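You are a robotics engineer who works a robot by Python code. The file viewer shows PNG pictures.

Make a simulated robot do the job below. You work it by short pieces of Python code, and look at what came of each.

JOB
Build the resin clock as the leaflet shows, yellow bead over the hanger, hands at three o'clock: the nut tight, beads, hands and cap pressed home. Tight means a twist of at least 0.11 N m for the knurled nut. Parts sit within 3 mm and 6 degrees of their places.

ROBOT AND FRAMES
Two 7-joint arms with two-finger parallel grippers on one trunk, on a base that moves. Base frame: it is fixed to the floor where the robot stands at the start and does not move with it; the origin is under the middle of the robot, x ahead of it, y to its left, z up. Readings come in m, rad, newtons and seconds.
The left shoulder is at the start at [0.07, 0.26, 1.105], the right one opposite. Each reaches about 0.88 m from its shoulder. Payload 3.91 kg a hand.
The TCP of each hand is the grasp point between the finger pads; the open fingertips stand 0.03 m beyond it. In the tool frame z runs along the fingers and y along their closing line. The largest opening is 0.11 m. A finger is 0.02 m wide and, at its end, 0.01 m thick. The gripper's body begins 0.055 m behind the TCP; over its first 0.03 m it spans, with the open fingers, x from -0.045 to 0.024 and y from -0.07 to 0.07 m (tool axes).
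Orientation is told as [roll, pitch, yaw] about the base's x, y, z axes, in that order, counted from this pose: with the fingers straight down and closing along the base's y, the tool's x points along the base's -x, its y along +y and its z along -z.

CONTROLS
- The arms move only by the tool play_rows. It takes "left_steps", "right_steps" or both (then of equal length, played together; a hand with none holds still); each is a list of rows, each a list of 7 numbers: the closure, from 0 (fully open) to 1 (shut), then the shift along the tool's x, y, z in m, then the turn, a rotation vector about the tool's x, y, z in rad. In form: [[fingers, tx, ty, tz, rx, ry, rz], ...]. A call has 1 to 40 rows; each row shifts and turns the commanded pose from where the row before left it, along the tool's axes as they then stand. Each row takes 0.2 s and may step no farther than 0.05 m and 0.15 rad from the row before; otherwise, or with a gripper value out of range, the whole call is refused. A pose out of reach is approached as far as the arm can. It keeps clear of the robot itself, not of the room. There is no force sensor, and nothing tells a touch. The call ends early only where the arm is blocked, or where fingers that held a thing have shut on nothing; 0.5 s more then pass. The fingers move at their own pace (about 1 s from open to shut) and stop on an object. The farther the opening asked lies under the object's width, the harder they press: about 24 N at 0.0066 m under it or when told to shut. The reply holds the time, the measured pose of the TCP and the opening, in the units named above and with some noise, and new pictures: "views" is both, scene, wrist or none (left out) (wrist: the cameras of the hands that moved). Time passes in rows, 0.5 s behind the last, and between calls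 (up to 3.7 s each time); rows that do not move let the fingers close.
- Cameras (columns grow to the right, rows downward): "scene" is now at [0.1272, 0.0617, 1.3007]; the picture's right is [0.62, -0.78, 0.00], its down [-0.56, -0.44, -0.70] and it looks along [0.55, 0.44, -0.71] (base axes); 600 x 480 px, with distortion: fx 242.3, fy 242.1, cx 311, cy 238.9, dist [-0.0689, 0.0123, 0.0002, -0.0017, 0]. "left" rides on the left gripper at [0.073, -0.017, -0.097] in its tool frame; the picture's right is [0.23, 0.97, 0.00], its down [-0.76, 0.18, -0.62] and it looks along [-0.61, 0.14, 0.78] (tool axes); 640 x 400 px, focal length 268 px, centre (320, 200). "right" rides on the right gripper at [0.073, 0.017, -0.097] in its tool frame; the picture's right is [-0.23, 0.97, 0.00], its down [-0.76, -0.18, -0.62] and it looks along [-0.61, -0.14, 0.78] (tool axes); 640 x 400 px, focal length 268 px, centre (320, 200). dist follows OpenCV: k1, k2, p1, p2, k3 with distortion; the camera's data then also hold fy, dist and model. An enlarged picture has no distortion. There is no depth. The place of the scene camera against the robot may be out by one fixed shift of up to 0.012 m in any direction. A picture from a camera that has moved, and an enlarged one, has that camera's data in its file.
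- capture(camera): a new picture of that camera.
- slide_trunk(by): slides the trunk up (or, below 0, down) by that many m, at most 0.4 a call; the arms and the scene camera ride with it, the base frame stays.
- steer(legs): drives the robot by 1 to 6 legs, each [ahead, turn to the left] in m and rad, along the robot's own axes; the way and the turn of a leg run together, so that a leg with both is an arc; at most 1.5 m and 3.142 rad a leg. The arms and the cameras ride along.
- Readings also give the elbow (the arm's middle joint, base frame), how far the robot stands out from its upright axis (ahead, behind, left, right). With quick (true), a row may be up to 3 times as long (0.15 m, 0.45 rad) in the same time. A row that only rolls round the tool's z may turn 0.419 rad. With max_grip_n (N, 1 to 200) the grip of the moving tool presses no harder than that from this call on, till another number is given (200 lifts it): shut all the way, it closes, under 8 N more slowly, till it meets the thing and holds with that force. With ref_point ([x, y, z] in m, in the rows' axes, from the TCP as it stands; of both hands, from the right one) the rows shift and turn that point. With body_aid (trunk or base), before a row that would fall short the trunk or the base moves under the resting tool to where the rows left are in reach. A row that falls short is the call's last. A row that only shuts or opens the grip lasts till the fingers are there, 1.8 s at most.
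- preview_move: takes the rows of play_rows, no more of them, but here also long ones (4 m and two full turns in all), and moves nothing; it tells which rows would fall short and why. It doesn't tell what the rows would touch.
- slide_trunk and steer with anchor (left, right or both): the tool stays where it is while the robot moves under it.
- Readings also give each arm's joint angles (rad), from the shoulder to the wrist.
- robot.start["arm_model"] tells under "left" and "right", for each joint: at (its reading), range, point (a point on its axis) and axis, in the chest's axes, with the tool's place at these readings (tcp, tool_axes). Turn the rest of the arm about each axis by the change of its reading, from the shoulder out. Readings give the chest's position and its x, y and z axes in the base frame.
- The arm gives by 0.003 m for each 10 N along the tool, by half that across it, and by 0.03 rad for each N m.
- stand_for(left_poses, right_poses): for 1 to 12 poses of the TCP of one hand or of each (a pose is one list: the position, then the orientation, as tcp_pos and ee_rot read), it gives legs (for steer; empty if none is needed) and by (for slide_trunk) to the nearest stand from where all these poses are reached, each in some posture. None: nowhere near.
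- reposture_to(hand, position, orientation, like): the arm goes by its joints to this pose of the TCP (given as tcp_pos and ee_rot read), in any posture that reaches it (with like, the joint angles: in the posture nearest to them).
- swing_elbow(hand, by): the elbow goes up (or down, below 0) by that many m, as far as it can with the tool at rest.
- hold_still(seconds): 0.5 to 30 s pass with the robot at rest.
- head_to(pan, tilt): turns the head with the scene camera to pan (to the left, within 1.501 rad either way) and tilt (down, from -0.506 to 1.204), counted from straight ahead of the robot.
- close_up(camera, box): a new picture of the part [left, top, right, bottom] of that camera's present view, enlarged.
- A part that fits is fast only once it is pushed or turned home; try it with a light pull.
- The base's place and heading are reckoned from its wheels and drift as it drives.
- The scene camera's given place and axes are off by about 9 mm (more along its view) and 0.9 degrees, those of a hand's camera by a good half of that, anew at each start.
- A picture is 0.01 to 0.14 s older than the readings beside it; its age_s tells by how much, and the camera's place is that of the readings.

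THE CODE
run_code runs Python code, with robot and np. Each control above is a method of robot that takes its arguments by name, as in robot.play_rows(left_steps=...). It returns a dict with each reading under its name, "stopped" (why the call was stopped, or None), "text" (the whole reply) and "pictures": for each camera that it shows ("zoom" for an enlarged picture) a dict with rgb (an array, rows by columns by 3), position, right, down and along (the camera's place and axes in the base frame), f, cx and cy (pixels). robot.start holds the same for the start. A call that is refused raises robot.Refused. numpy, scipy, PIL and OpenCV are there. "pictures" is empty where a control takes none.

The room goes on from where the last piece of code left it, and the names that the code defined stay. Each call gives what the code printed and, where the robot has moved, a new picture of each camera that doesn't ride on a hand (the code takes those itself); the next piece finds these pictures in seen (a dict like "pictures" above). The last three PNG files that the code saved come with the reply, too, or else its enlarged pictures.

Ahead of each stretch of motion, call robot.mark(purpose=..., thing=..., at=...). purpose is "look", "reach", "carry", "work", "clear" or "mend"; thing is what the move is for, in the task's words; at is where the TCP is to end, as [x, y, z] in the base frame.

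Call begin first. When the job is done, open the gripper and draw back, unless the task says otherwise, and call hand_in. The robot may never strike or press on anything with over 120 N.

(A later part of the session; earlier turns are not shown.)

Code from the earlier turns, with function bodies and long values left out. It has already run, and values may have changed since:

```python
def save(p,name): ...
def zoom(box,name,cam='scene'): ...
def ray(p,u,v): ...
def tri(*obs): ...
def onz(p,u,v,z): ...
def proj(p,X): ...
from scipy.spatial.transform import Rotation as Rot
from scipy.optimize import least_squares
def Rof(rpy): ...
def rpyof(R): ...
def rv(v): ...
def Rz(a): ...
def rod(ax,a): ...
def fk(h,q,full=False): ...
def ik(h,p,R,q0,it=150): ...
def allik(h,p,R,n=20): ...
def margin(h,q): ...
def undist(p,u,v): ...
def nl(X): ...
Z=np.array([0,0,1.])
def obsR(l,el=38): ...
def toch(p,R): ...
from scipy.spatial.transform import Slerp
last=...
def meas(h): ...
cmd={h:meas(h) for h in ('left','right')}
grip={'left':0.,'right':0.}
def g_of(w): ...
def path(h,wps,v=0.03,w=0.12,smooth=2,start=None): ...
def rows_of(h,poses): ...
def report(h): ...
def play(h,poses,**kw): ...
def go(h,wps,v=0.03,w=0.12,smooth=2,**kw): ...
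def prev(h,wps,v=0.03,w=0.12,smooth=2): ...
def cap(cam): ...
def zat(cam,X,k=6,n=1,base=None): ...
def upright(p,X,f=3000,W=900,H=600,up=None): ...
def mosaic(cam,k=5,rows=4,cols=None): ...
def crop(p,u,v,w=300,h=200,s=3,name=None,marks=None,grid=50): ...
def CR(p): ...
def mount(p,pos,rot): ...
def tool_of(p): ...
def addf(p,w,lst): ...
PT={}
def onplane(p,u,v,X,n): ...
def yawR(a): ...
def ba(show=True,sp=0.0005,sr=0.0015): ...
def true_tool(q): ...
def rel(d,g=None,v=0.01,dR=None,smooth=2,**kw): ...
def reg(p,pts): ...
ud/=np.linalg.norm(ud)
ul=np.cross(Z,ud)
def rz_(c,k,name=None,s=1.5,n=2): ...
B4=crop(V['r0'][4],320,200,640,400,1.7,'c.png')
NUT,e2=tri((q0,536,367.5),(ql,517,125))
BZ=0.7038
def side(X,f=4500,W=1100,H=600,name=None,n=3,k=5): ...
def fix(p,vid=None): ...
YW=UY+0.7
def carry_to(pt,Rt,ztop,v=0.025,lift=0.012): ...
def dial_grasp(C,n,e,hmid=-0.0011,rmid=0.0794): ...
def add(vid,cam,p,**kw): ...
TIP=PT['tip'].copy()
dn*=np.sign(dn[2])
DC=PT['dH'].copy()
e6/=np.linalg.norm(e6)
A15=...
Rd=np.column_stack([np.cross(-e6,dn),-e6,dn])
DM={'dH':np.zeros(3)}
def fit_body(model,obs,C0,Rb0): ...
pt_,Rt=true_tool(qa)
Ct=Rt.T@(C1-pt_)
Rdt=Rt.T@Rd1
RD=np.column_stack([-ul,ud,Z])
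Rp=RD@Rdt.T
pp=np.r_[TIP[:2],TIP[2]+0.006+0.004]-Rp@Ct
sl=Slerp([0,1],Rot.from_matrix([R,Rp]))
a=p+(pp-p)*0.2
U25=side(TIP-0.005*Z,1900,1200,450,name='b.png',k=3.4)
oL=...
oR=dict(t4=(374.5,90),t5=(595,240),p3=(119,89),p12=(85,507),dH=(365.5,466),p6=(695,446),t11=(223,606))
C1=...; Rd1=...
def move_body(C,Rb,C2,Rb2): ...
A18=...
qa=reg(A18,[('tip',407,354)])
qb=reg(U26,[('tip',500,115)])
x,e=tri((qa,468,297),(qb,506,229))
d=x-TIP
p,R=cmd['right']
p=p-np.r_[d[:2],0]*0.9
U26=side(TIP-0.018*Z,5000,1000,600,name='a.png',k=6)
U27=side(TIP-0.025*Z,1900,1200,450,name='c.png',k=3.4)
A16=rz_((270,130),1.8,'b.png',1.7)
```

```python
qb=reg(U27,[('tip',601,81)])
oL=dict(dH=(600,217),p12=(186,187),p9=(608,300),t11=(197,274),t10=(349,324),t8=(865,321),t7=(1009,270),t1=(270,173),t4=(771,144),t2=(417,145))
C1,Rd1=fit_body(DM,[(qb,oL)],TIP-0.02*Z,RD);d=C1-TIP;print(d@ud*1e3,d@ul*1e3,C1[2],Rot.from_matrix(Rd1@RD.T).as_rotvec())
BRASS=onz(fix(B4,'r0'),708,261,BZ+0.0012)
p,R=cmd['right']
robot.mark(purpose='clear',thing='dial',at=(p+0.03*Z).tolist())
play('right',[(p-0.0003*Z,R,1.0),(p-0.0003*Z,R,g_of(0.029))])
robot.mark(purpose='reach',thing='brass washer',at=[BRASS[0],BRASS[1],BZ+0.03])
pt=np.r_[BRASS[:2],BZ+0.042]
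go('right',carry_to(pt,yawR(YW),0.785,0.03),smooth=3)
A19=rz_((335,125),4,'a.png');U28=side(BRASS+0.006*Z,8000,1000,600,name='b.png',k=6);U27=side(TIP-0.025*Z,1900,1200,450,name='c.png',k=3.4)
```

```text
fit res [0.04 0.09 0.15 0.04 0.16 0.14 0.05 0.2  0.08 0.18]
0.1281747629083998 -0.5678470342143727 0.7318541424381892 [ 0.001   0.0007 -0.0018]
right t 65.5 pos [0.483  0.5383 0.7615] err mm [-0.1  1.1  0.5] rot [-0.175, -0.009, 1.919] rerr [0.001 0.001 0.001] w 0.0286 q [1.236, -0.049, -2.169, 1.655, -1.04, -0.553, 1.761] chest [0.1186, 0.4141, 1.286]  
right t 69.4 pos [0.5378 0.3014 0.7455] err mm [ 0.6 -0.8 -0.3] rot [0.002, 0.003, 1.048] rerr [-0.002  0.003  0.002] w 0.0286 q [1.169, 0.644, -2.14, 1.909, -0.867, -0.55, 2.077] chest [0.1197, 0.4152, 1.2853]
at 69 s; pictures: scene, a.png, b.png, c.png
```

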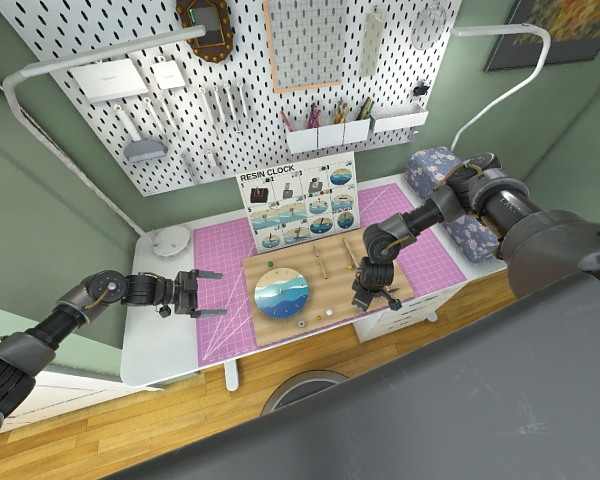

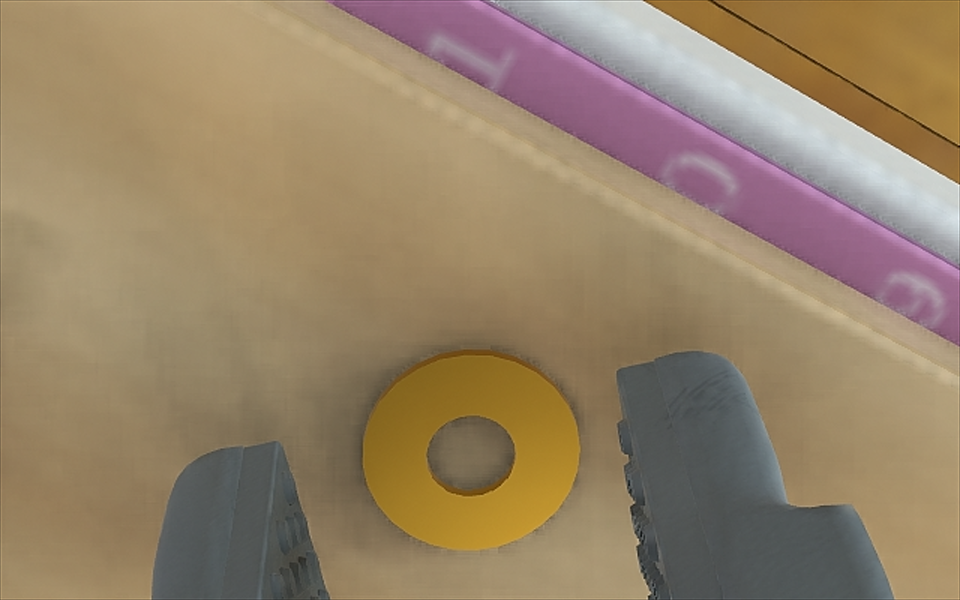

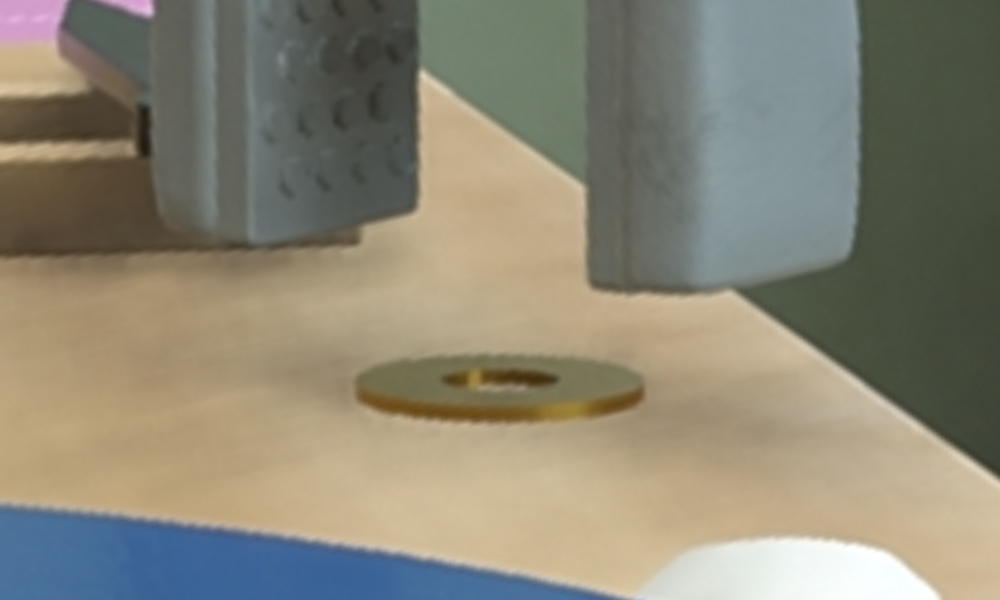

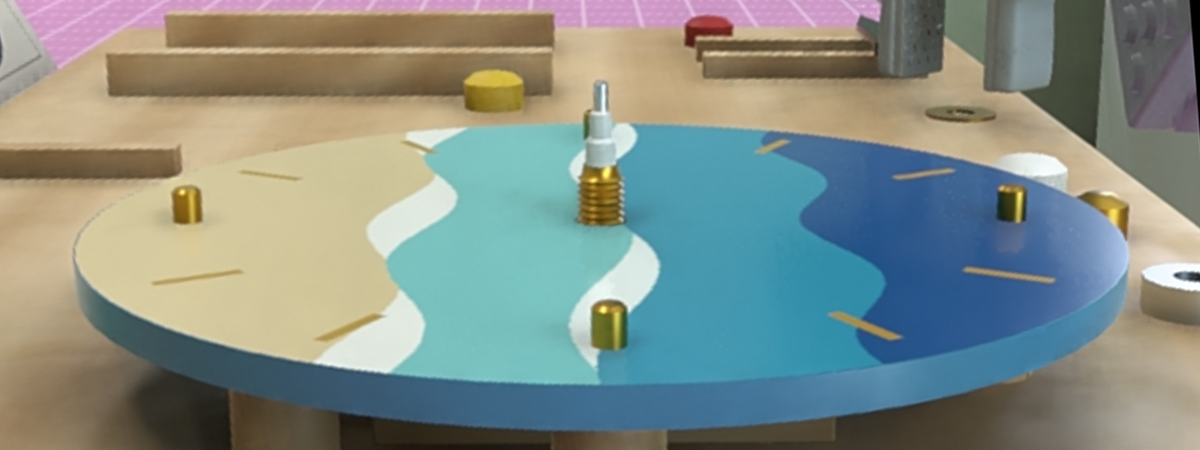

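```python
qa=reg(A19,[(BRASS,471,456)]);qb=reg(U28,[(BRASS,501,379)])
fa,e=tri((qa,281,441),(qb,417,211));pt_,Rt=true_tool(qa);print(fa,e,pt_,pt_+Rt@[0.00975,-0.0151,0.03])
def zside(q,u,v,X):
    n=np.asarray(X)-q['position'];n[2]=0;return onplane(q,u,v,X,n)
for (u,v),o in(((417,211),[0.00975,-0.0151,0.03]),((251,246),[-0.00975,-0.0151,0.03]),((588,291),[-0.00975,0.0151,0.03])):
    X=pt_+Rt@o;print((zside(qb,u,v,X)-X)*1e3)
c=fa-Rt@[0.00975,-0.0151,0];print('tips centre',c,(c-BRASS)*1e3)
d=np.r_[BRASS[:2]-c[:2],BRASS[2]-0.0014-c[2]]
p,R=cmd['right']
go('right',[(p+d,None,g_of(0.0255))],v=0.006)
U29=side(BRASS+0.006*Z,8000,1000,600,name='a.png',k=6);A20=rz_((335,140),5,'b.png')
```

```text
[0.5458 0.2854 0.7144] [0.0001, 0.0001] [0.5376 0.3013 0.7442] [0.5457 0.2854 0.7141]
[0.1228 0.0182 0.3108]
[0.0106 0.0018 0.253 ]
[-0.3172 -0.0403  0.0016]
tips centre [0.5375 0.3014 0.7145] [ 0.327  -0.7429  9.4534]
right t 70.3 pos [0.5366 0.3032 0.7345] err mm [-0.3  0.3 -0.4] rot [0.001, 0.003, 1.048] rerr [-0.002  0.002  0.002] w 0.0257 q [1.155, 0.627, -2.159, 1.874, -0.834, -0.548, 2.059] chest [0.119, 0.4161, 1.2858]
at 70 s; pictures: scene, a.png, b.png
```

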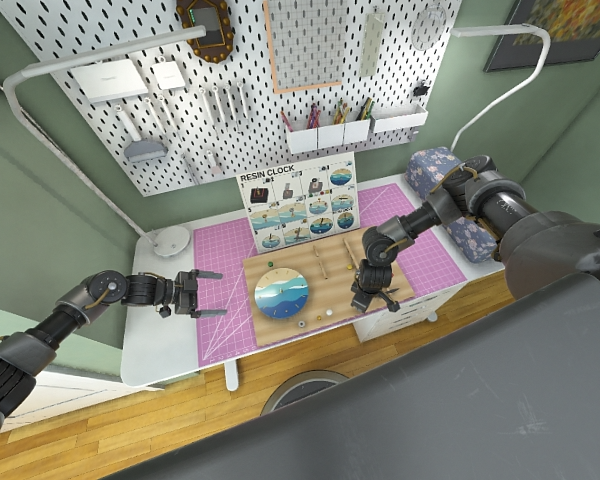

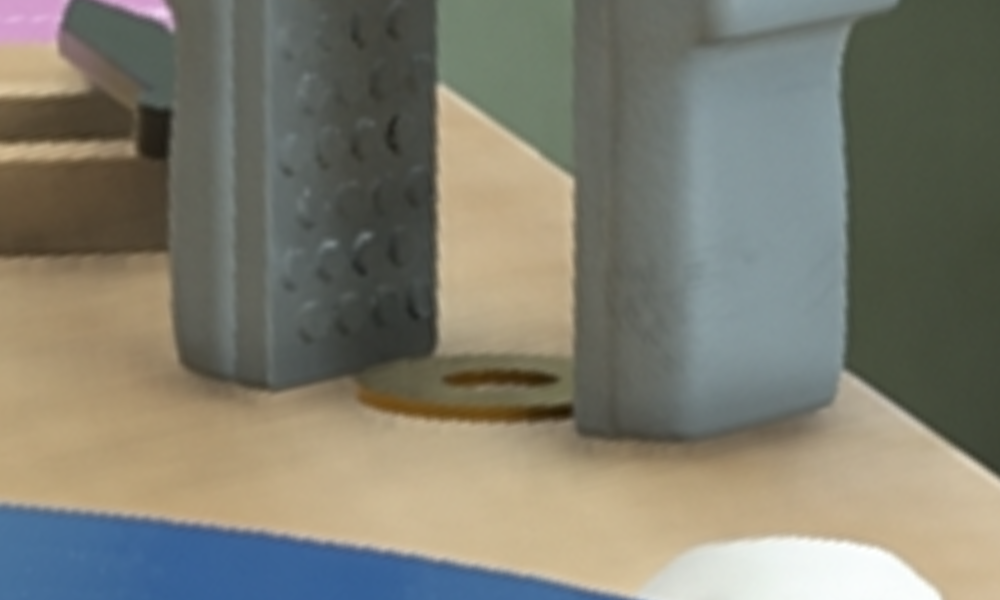

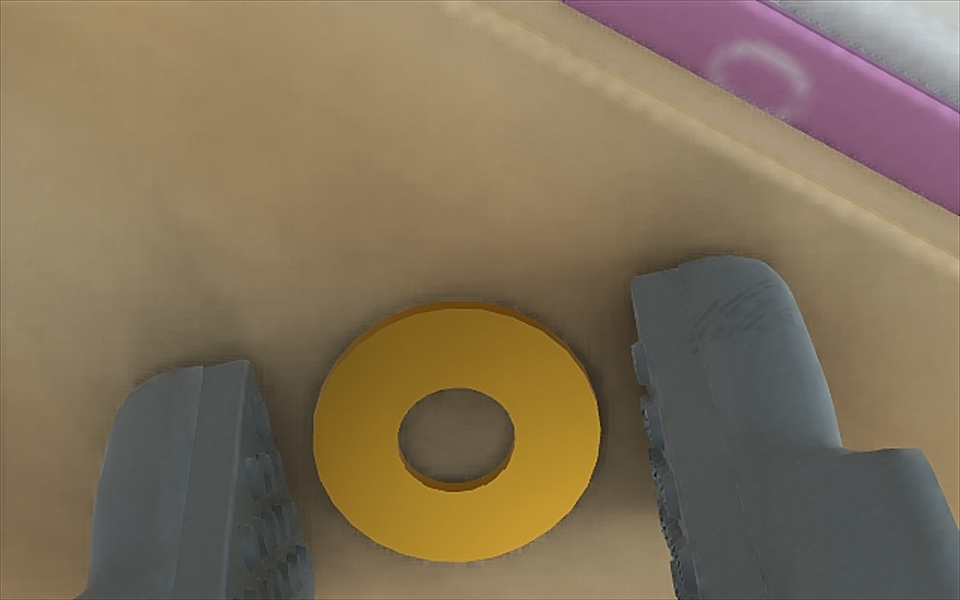

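```python
p,R=cmd['right'];p=p-0.0002*Z
play('right',[(p,R,1.0)],max_grip_n=7)
A20=rz_((335,140),5,'c.png')
if last['right_width']>0.017:
    robot.mark(purpose='carry',thing='brass washer',at=[TIP[0],TIP[1],0.762])
    go('right',carry_to(TIP+Z*0.034,yawR(YW),0.797),smooth=3)
    A21=rz_((335,125),4.0,'a.png');U30=side(TIP-0.006*Z,5000,900,650,name='b.png',k=6)
```

```text
right t 71.2 pos [0.5362 0.3035 0.7345] err mm [-0.7  0.6 -0.2] rot [0.001, 0.001, 1.048] rerr [-0.     0.001  0.002] w 0.0195 q [1.155, 0.627, -2.159, 1.876, -0.833, -0.552, 2.059] chest [0.1187, 0.4159, 1.2857]  
right t 75.2 pos [0.561  0.5664 0.7889] err mm [-0.4  1.1 -0.7] rot [0.001, 0.003, 1.048] rerr [-0.002  0.002  0.002] w 0.0195 q [1.283, 0.009, -1.998, 1.36, -1.096, -0.194, 2.286] chest [0.119, 0.4161, 1.2858]
at 75 s; pictures: scene, c.png, a.png, b.png
```

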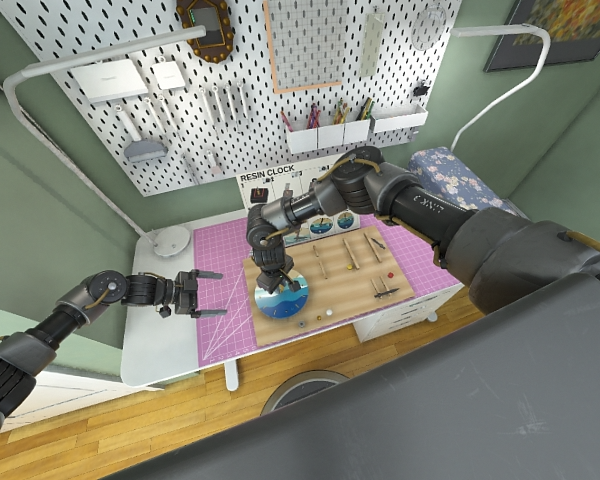

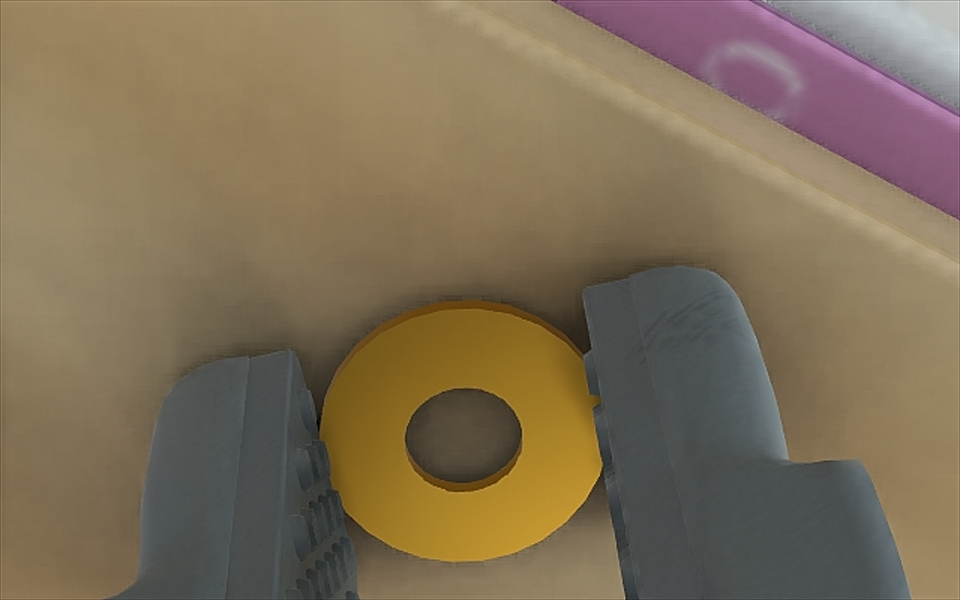

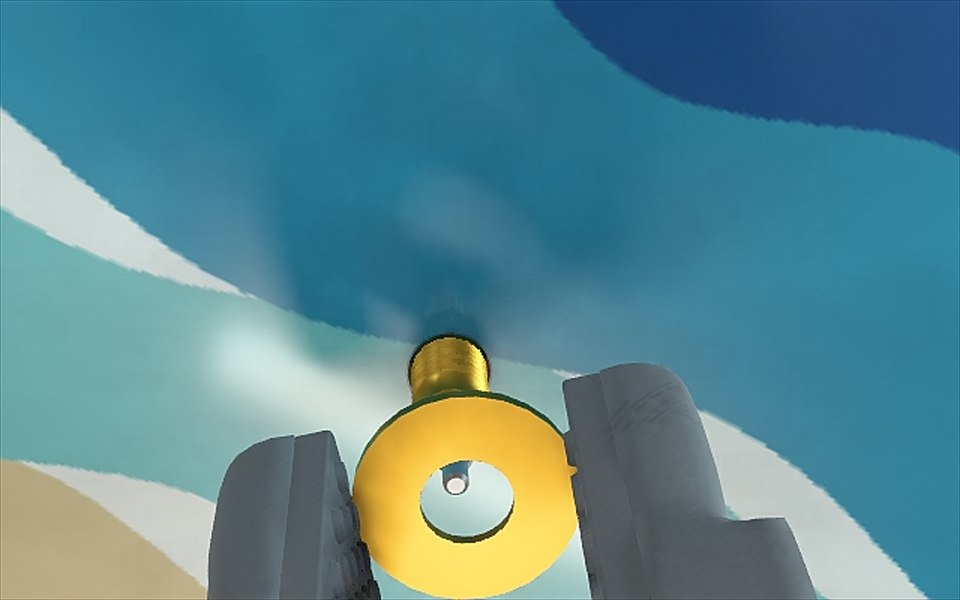

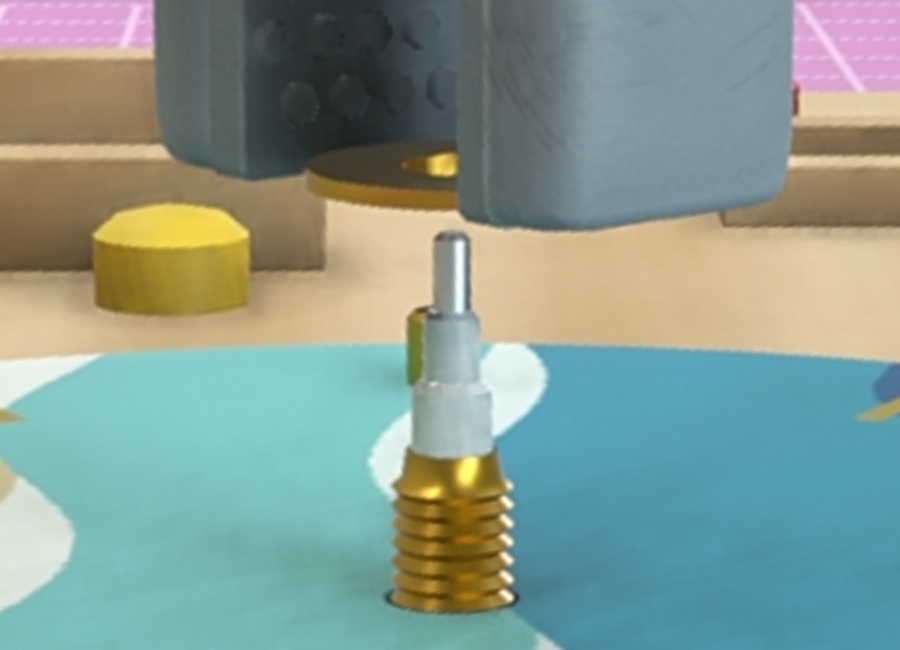

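```python
qa=reg(A21,[('tip',456,483)]);qb=reg(U30,[('tip',451,233)])
x,e=tri((qa,467,501.5),(qb,468,166));d=x-TIP;print(e,d@ud*1e3,d@ul*1e3,x[2])
p,R=cmd['right'];p=p-np.r_[d[:2],0]
go('right',[(p-0.003*Z,None,None),(p-(x[2]-0.7425)*Z,None,None)],v=0.005)
A22=rz_((335,150),5.0,'a.png');U31=side(TIP-0.012*Z,5000,900,650,name='b.png',k=6)
```

```text
[0.0001, 0.0001] -0.9912415143627031 0.49536828918297093 0.7600241930254645
right t 76.6 pos [0.563  0.5648 0.7707] err mm [ 0.5 -0.4 -1.3] rot [0.001, 0.003, 1.048] rerr [-0.002  0.002  0.002] w 0.0195 q [1.25, 0.0, -2.012, 1.304, -1.066, -0.197, 2.246] chest [0.119, 0.4161, 1.2858]
at 77 s; pictures: scene, a.png, b.png
```

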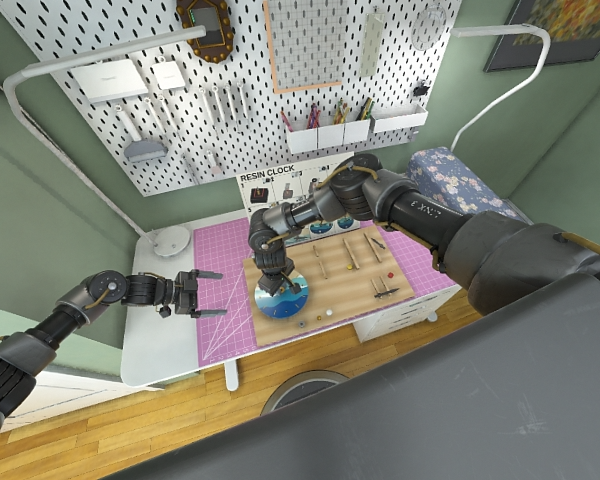

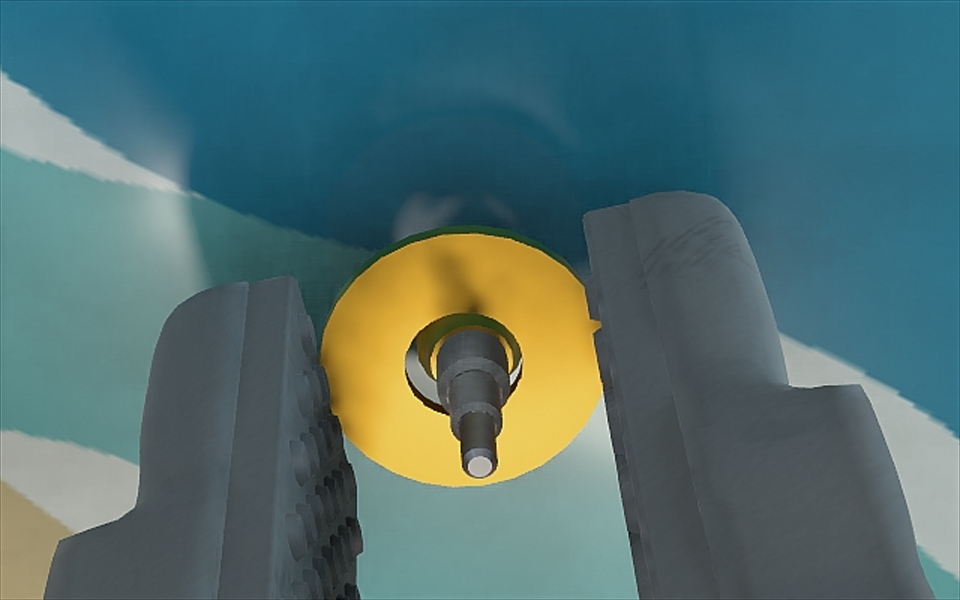

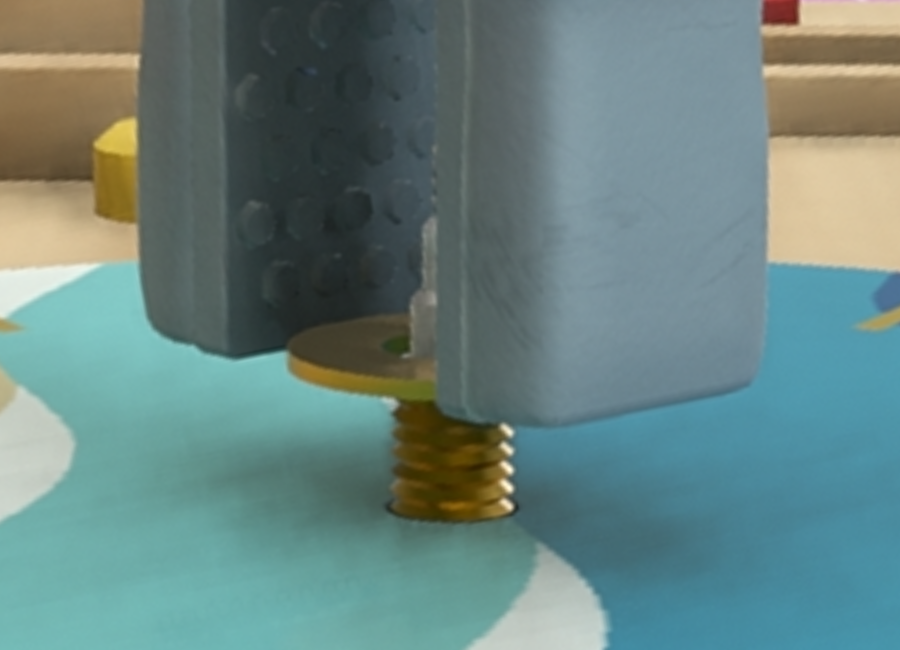

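```python
qa=reg(A22,[('tip',480,466)]);qb=reg(U31,[(np.r_[TIP[:2],0.7314],453,507)])
x,e=tri((qa,464,365),(qb,448,346));d=x-TIP;print(e,d@ud*1e3,d@ul*1e3,x[2],qb['shift'])
p,R=cmd['right'];p=p-np.r_[d[:2],0]*0.9
go('right',[(p-0.001*Z,None,None),(p-(x[2]-0.7329)*Z,None,None)],v=0.003)
U31=side(TIP-0.016*Z,5000,900,650,name='b.png',k=6)
qn=reg(A16,[('tip',307,538)]);N1=crop(qn,943,138,160,160,5,'a.png')
```

```text
[0.0, 0.0] 0.2708385859704482 -0.5381094824334681 0.7419985699242218 [ 0.0002  0.0001 -0.    ]
right t 78.0 pos [0.5619 0.5667 0.763 ] err mm [-0.2  1.1  0.1] rot [0.001, 0.003, 1.048] rerr [-0.002  0.002  0.002] w 0.0195 q [1.234, -0.007, -2.019, 1.276, -1.052, -0.199, 2.229] chest [0.119, 0.4161, 1.2858]
at 78 s; pictures: scene, b.png, a.png
```

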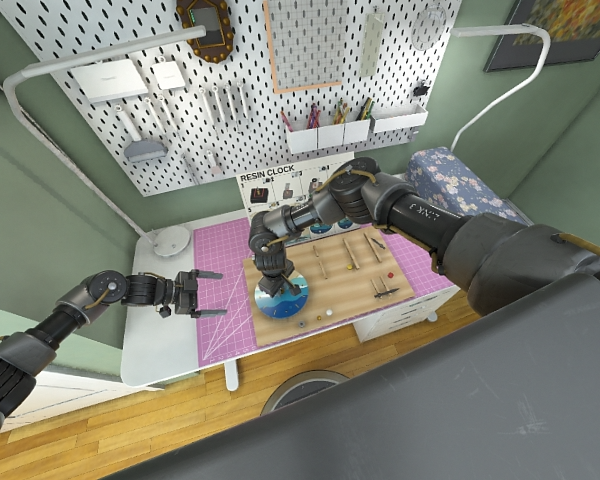

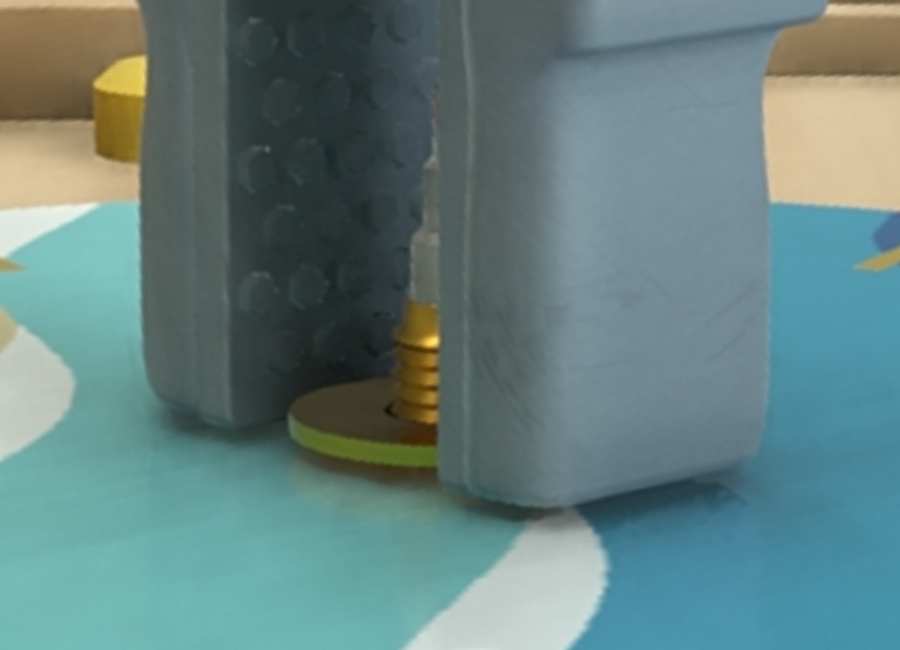

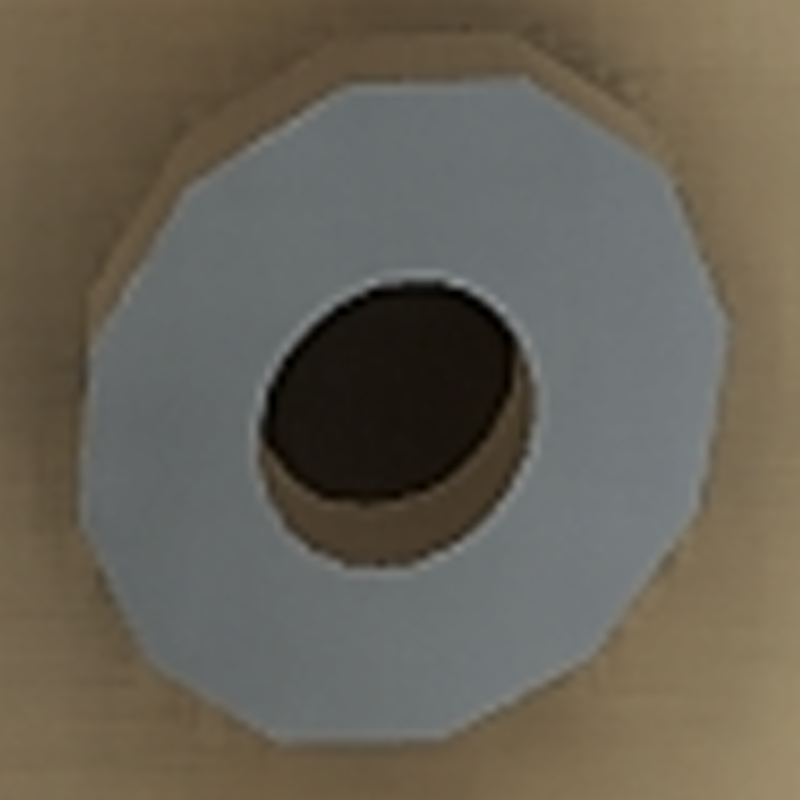

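```python
vs=np.array([onz(N1,u,v,0.7108) for u,v in[(348,83),(525,77),(666,170),(729,327),(703,505),(598,653),(445,742),(280,745),(146,660),(80,515),(92,345),(190,188)]])
c=vs.mean(0);an=np.arctan2(*(vs-c)[:,1::-1].T);print(c,NUT,np.linalg.norm(vs-c,axis=1).mean(),np.degrees(an)%30)
NV=np.angle(np.exp(12j*an).mean())/12   # a corner's direction
cands=NV+np.radians(15)+np.radians(30)*np.arange(9,14);print(cands)
NUT=(NUT+c)/2
def spin_path(wps,y0,y1,n,g0=None,g1=None,lead=2,tail=2):
    """n rows along the polyline wps (eased), yaw going from y0 to y1 on the way"""
    P=np.array([cmd['right'][0]]+list(wps));s=np.r_[0,np.cumsum(np.linalg.norm(np.diff(P,axis=0),axis=1))]
    t=np.arange(n+1)/n;e=t*t*(3-2*t)*0.5+t*0.5
    X=np.column_stack([np.interp(e*s[-1],s,P[:,i]) for i in range(3)]);X[1:-1]=(X[:-2]+2*X[1:-1]+X[2:])/4
    w=np.ones(n);w[:lead]=0;w[n-tail:]=0;w[lead]=0.5;w[n-tail-1]=0.5;Y=y0+(y1-y0)*np.cumsum(w)/w.sum()
    g0=grip['right'] if g0 is None else g0;g1=g0 if g1 is None else g1
    return [(X[i+1],yawR(Y[i]),g0+(g1-g0)*min(1,(i+1)/(n-tail))) for i in range(n)]
YN=cands[np.argmin(np.abs(cands-5.9))];print(YN)
p,R=cmd['right'];pt=np.r_[NUT[:2],BZ+0.045]
ps=spin_path([np.r_[p[:2],0.80],np.r_[pt[:2],0.80],pt],YW,YN,16,g_of(0.0265),lead=1,tail=2)
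print(np.array(rows_of('right',ps)).round(3))
more=[(pt-0.014*Z,yawR(YN),1),(pt+0.05*Z,yawR(YN),1),(TIP+0.04*Z,yawR(YN),1),(TIP+0.01*Z,yawR(YN),1)]+[(TIP+0.01*Z,yawR(y),1) for y in np.linspace(YN,0.45,15)[1:]]
print(robot.preview_move(right_steps=rows_of('right',ps+more))['text'])
```

```text
[0.4646 0.4938 0.7108] [0.4644 0.493  0.7106] 0.010045823107552022 [25.6896 25.7499 25.4151 25.6415 25.7846 26.2484 26.1657 25.7242 24.7147 24.6759 25.4309 25.821 ]
[4.8972 5.4208 5.9444 6.468  6.9916]
5.944400200995258
[[ 0.759  0.     0.    -0.008  0.     0.     0.   ]
 [ 0.759  0.     0.    -0.01   0.     0.    -0.204]
 [ 0.759  0.001  0.001 -0.01   0.     0.    -0.408]
 [ 0.759  0.003  0.005 -0.007  0.     0.    -0.408]
 [ 0.759  0.002  0.012 -0.002  0.     0.    -0.408]
 [ 0.759 -0.004  0.015  0.     0.     0.    -0.408]
 [ 0.759 -0.01   0.012  0.     0.     0.    -0.408]
 [ 0.759 -0.014  0.008  0.     0.     0.    -0.408]
 [ 0.759 -0.016  0.001  0.     0.     0.    -0.408]
 [ 0.759 -0.015 -0.005  0.     0.     0.    -0.408]
 [ 0.759 -0.01  -0.009  0.002  0.     0.    -0.408]
 [ 0.759 -0.003 -0.006  0.008  0.     0.    -0.408]
 [ 0.759 -0.    -0.001  0.012  0.     0.    -0.408]
 [ 0.759  0.     0.     0.012  0.     0.    -0.204]
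 [ 0.759  0.     0.     0.01   0.     0.     0.   ]
 [ 0.759  0.     0.     0.008  0.     0.     0.   ]]
every row is in reach
at 78 s; pictures: scene
```

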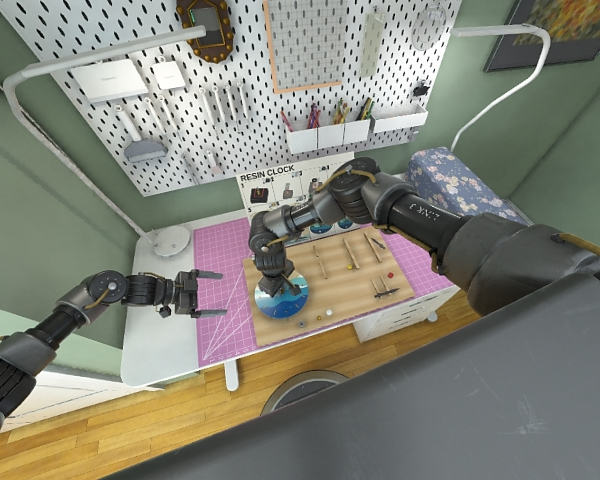

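```python
p,R=cmd['right']
robot.mark(purpose='clear',thing='brass washer',at=(p+0.035*Z).tolist())
play('right',[(p,R,g_of(0.0265))])
robot.mark(purpose='reach',thing='knurled nut',at=[NUT[0],NUT[1],BZ+0.031])
try: play('right',ps)
except robot.Refused as ex:
    print('refused',ex);play('right',ps,quick=True)
A23=rz_((335,125),3.0,'a.png');U32=side(NUT+0.004*Z,5000,900,600,name='b.png',k=6);U31=side(TIP-0.016*Z,5000,900,650,name='c.png',k=6)
```

```text
right t 79.0 pos [0.5618 0.566  0.7625] err mm [-0.3  0.4 -0.4] rot [0.001, 0.003, 1.048] rerr [-0.002  0.002  0.002] w 0.0262 q [1.232, -0.007, -2.019, 1.276, -1.052, -0.199, 2.227] chest [0.119, 0.416, 1.2858]  
refused row 2 steps farther than a row can; nothing moved
right t 82.5 pos [0.464  0.4944 0.7491] err mm [-0.5  1.   0.3] rot [0.0, 0.003, -0.337] rerr [0.001 0.003 0.002] w 0.0262 q [1.225, 0.04, -2.192, 1.707, -0.979, -0.422, -2.33] chest [0.1184, 0.4157, 1.2842]
at 83 s; pictures: scene, a.png, b.png, c.png
```

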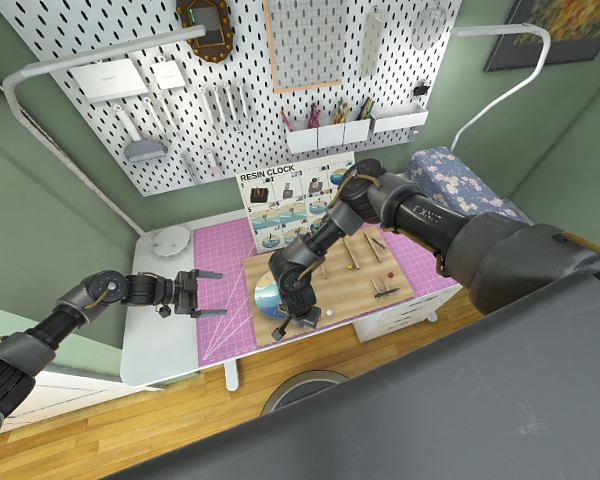

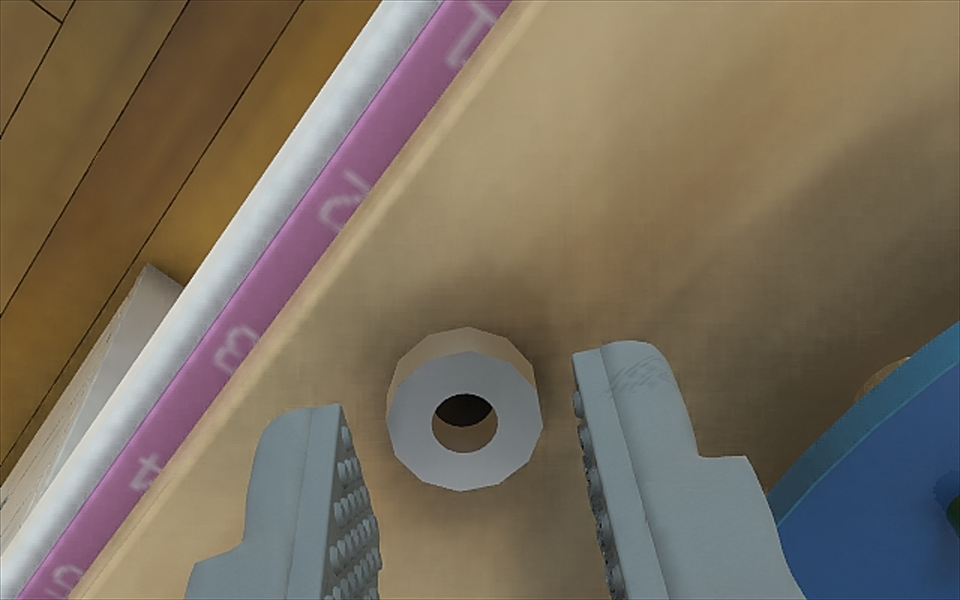

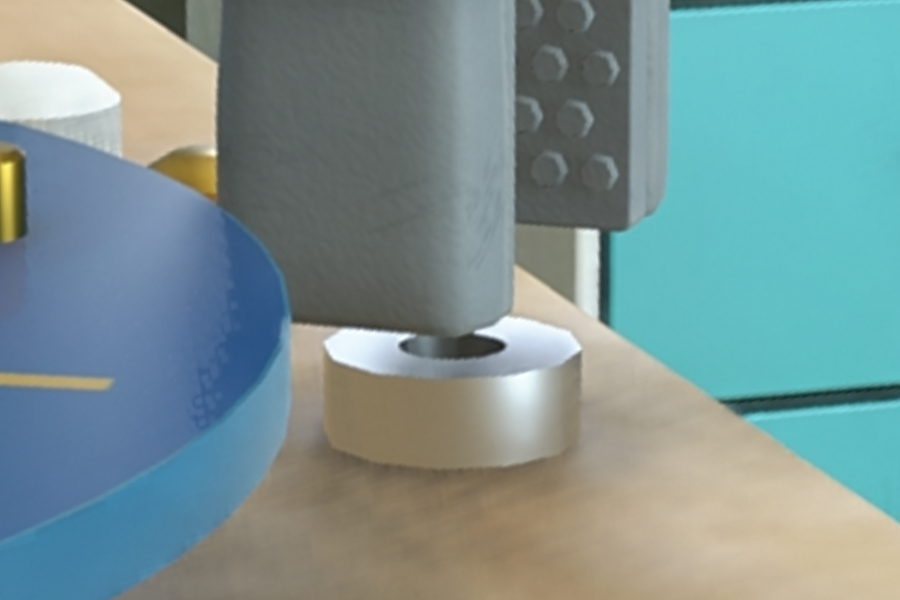

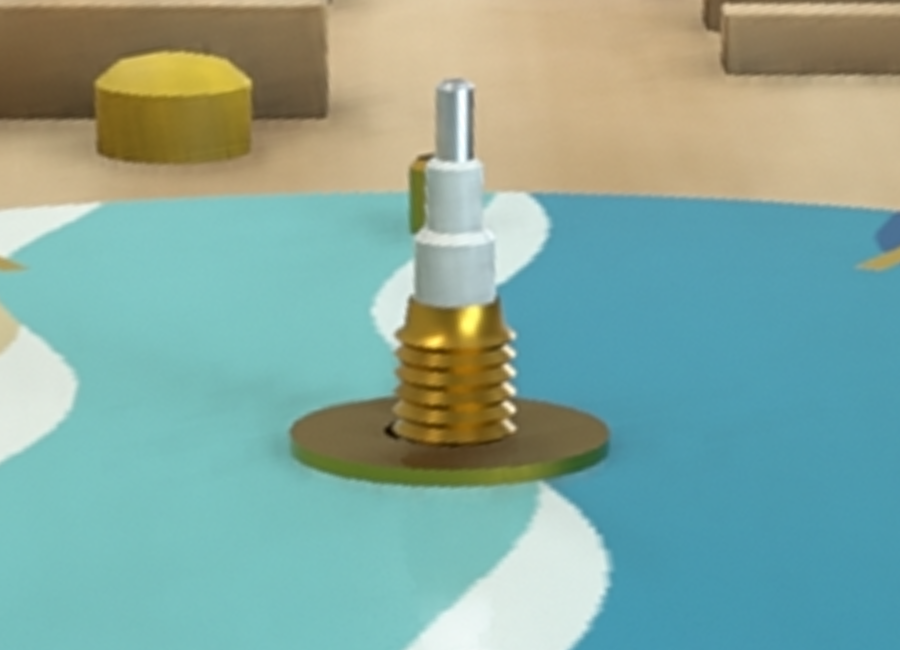

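```python
qa=reg(A23,[(NUT,465,423)]);qb=reg(U32,[(NUT,452,346)])
fa,e=tri((qa,342,403),(qb,631,231));pt_,Rt=true_tool(qa);print(fa,e,pt_,pt_+Rt@[0.00975,-0.0139,0.03])
c=fa-Rt@[0.00975,-0.0139,0];print('tips centre',c,(c-NUT)*1e3)
d=np.r_[NUT[:2]-c[:2],NUT[2]-0.006-c[2]]
p,R=cmd['right']
ps=path('right',[(p+d,None,None)],0.006);ps+=[(ps[-1][0],R,grip['right']),(ps[-1][0],R,1.0)]
play('right',ps,max_grip_n=7)
A24=rz_((335,150),5,'c.png')
if last['right_width']>0.017:
    robot.mark(purpose='carry',thing='knurled nut',at=[TIP[0],TIP[1],0.767])
    go('right',carry_to(TIP+Z*0.035,yawR(YN),0.80),smooth=3,max_grip_n=24)
    A25=rz_((335,135),4.0,'a.png');U33=side(TIP-0.003*Z,5000,900,700,name='b.png',k=6)
```

```text
[0.4508 0.484  0.7177] [0.0002, 0.0002] [0.4641 0.494  0.7487] [0.4504 0.4842 0.7187]
tips centre [0.4645 0.494  0.7177] [0.0329 0.5306 6.9899]
right t 84.6 pos [0.464  0.4938 0.7366] err mm [-0.5  0.9  0.8] rot [0.0, 0.003, -0.337] rerr [0.001 0.003 0.002] w 0.0194 q [1.201, 0.038, -2.206, 1.669, -0.953, -0.426, -2.363] chest [0.1182, 0.4159, 1.2842]  
right t 87.6 pos [0.5617 0.5649 0.791 ] err mm [ 0.3 -0.4  0.4] rot [0.0, 0.003, -0.337] rerr [0.001 0.003 0.002] w 0.0191 q [1.349, -0.019, -2.122, 1.391, -0.995, -0.124, -2.541] chest [0.1182, 0.4159, 1.2842]
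at 88 s; pictures: scene, c.png, a.png, b.png
```

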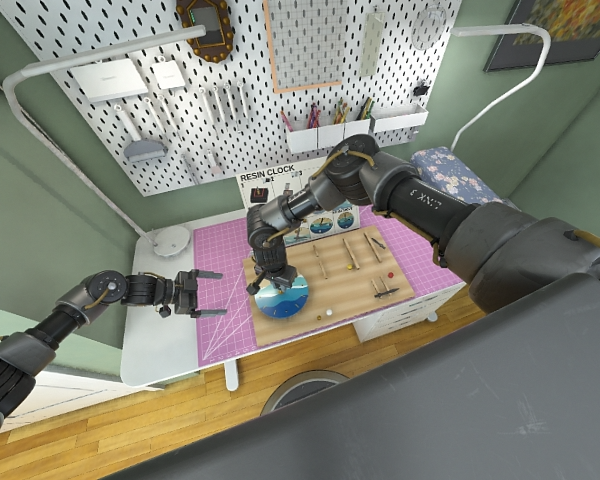

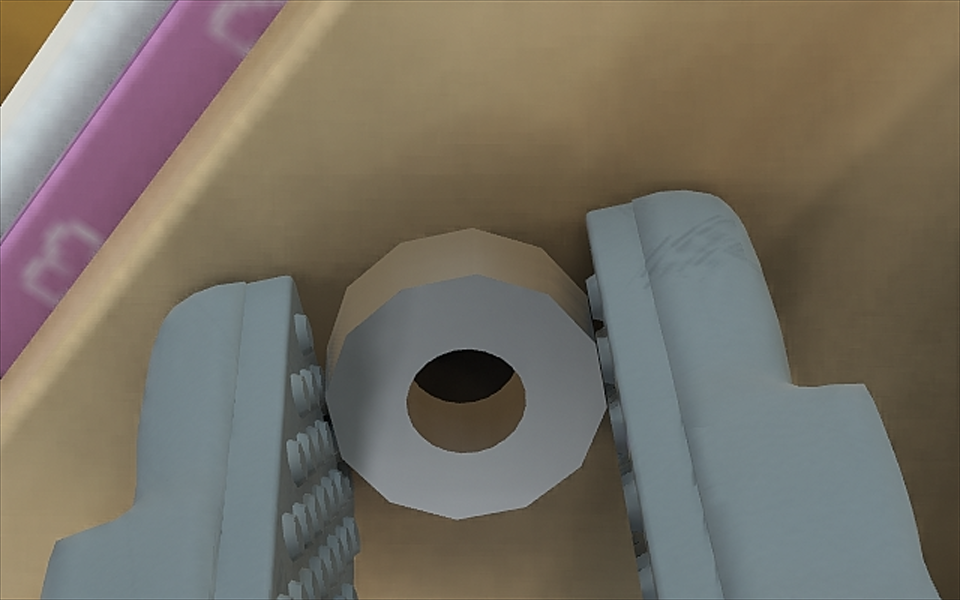

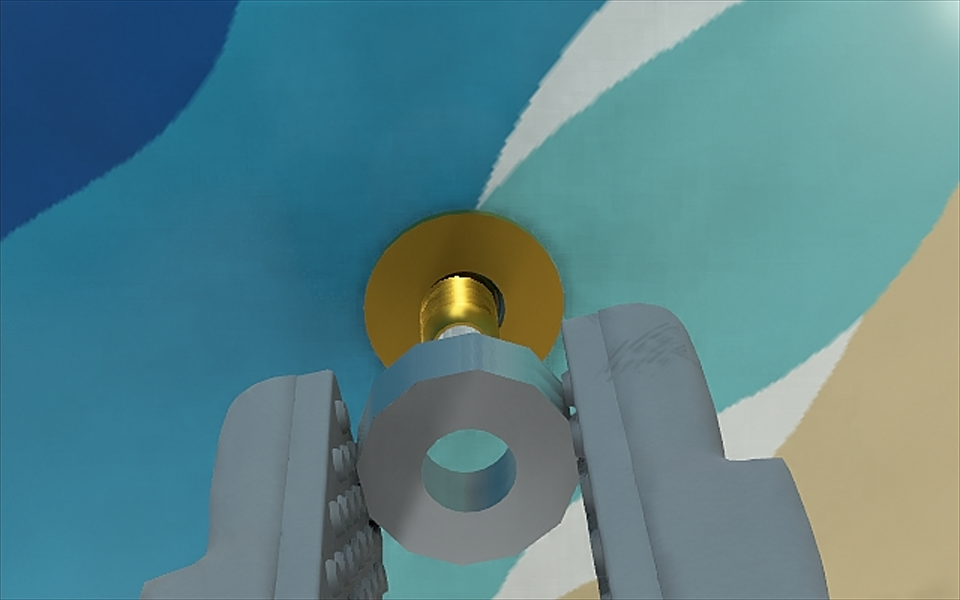

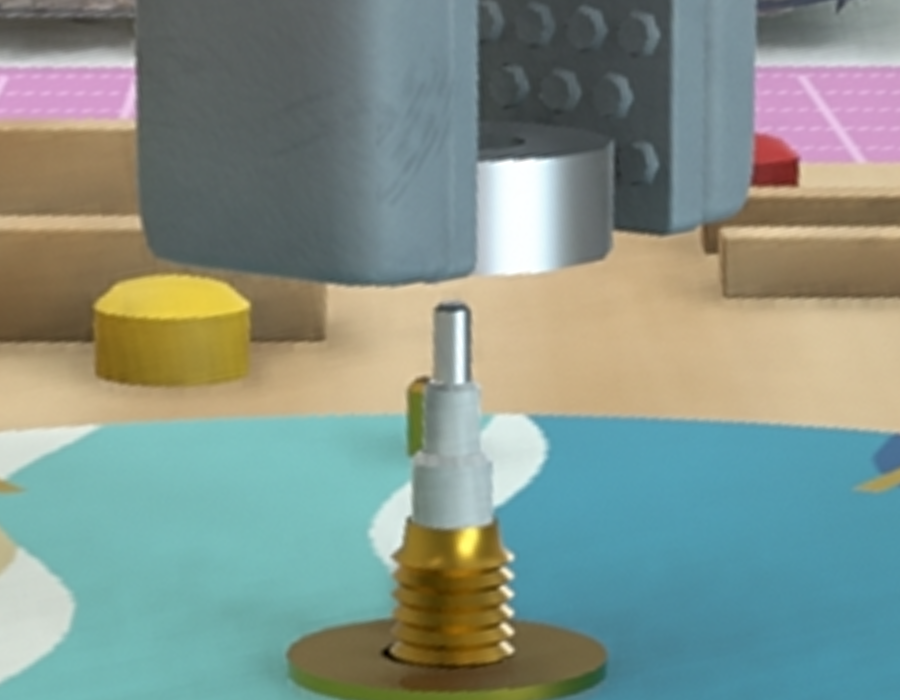

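```python
WC=np.r_[TIP[:2],0.7326]+0.0004*ud
qa=reg(A25,[(WC,464,304)]);qb=reg(U33,[('tip',452,305)])
x,e=tri((qa,468.5,471),(qb,460,142));d=x-TIP;print(e,d@ud*1e3,d@ul*1e3,x[2],qa['shift'])
pt_,Rt=true_tool(qa);print(Rt.T@(x-pt_))
p,R=cmd['right'];p=p-np.r_[d[:2],0]*0.7
go('right',[(p-0.003*Z,None,None),(p-(x[2]-0.7485)*Z,None,None)],v=0.005)
A26=rz_((335,160),5.0,'a.png');U34=side(TIP-0.012*Z,5000,900,650,name='b.png',k=6)
```

```text
[0.0003, 0.0003] -0.23064927728297296 -0.7776319988556094 0.7661420355395002 [0.0013 0.     0.0005]
[ 0.0005 -0.0002  0.0241]
right t 89.0 pos [0.5603 0.5668 0.7732] err mm [-1.1  0.9  0.3] rot [0.0, 0.003, -0.339] rerr [ 0.001  0.003 -0.   ] w 0.0191 q [1.316, -0.035, -2.142, 1.335, -0.97, -0.124, -2.569] chest [0.1182, 0.4158, 1.2842]
at 89 s; pictures: scene, a.png, b.png
```

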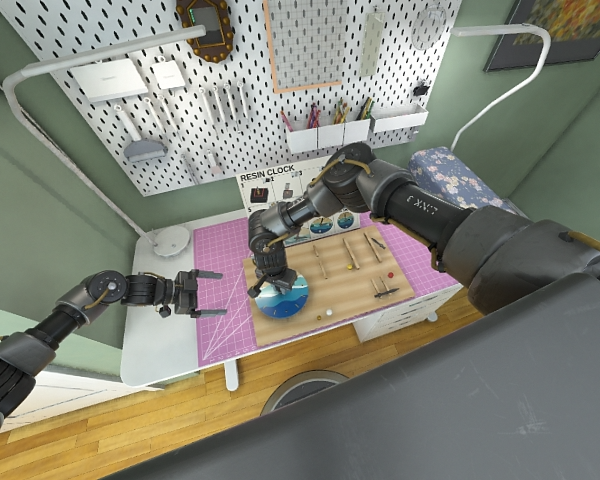

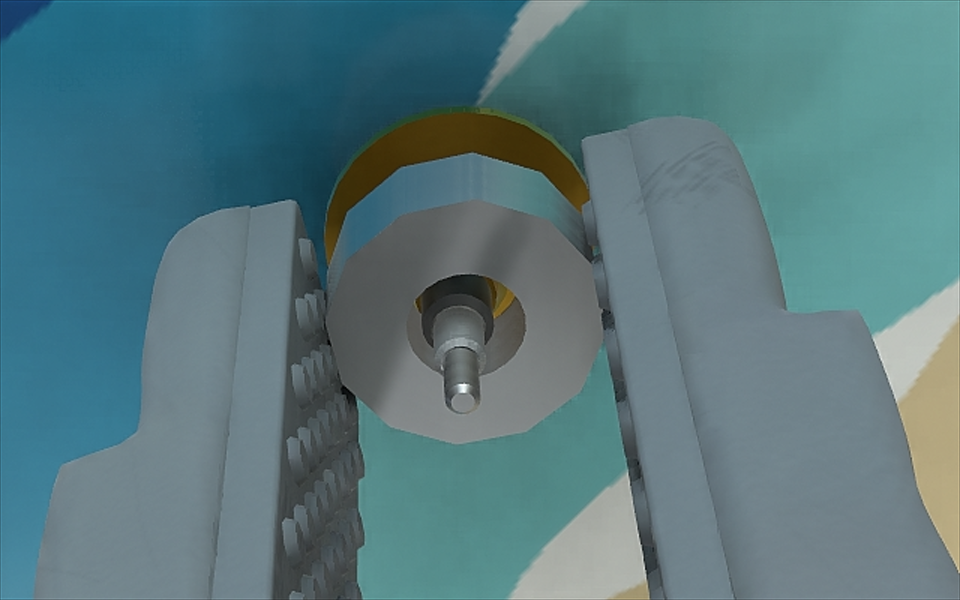

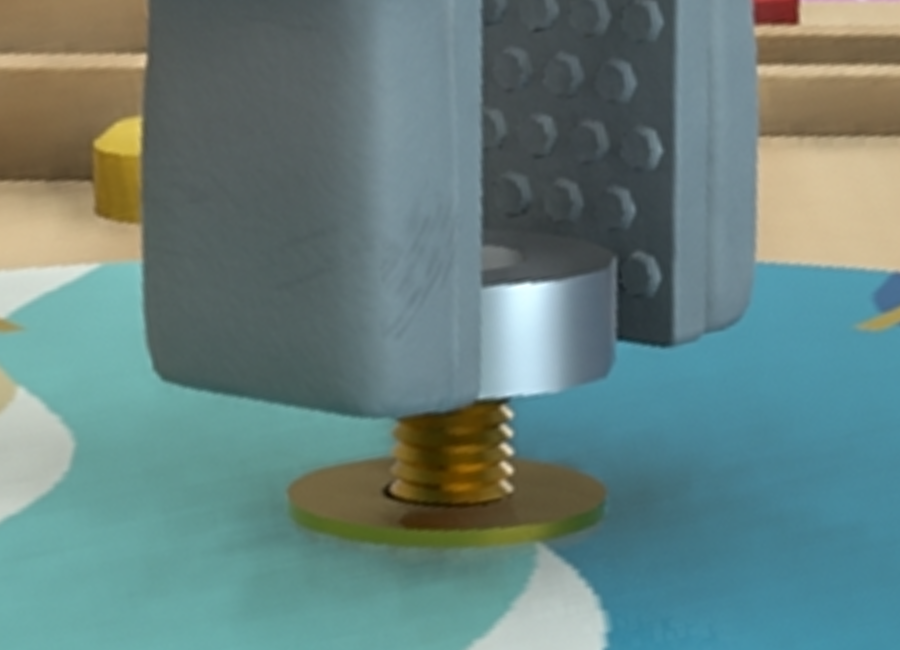

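```python
qa=reg(A26,[('tip',462,403)]);qb=reg(U34,[(WC,447,494)])
x,e=tri((qa,466,326),(qb,462,258));d=x-TIP;print(e,d@ud*1e3,d@ul*1e3,x[2],qa['shift'],qb['shift'])
pt_,Rt=true_tool(qa);NT=Rt.T@(x-pt_);print(NT)
p,R=cmd['right'];NZ0=p[2]-x[2];p=p-np.r_[d[:2],0]*0.9
go('right',[(p-0.001*Z,None,None),(p-(x[2]-0.7440)*Z,None,None)],v=0.002)
A27=rz_((335,160),5.0,'a.png');U35=side(TIP-0.012*Z,5000,900,650,name='b.png',k=6)
```

```text
[0.0001, 0.0001] -0.6618736591839974 1.7788997543148872 0.7485421983501835 [-0.001   0.0001 -0.0006] [0.0002 0.     0.0003]
[0.0005 0.0001 0.0234]
right t 90.0 pos [0.5623 0.5653 0.7691] err mm [-0.2  0.7  0.7] rot [0.0, 0.003, -0.337] rerr [0.001 0.003 0.002] w 0.0191 q [1.309, -0.033, -2.147, 1.326, -0.962, -0.126, -2.578] chest [0.1181, 0.4159, 1.2842]
at 90 s; pictures: scene, a.png, b.png
```

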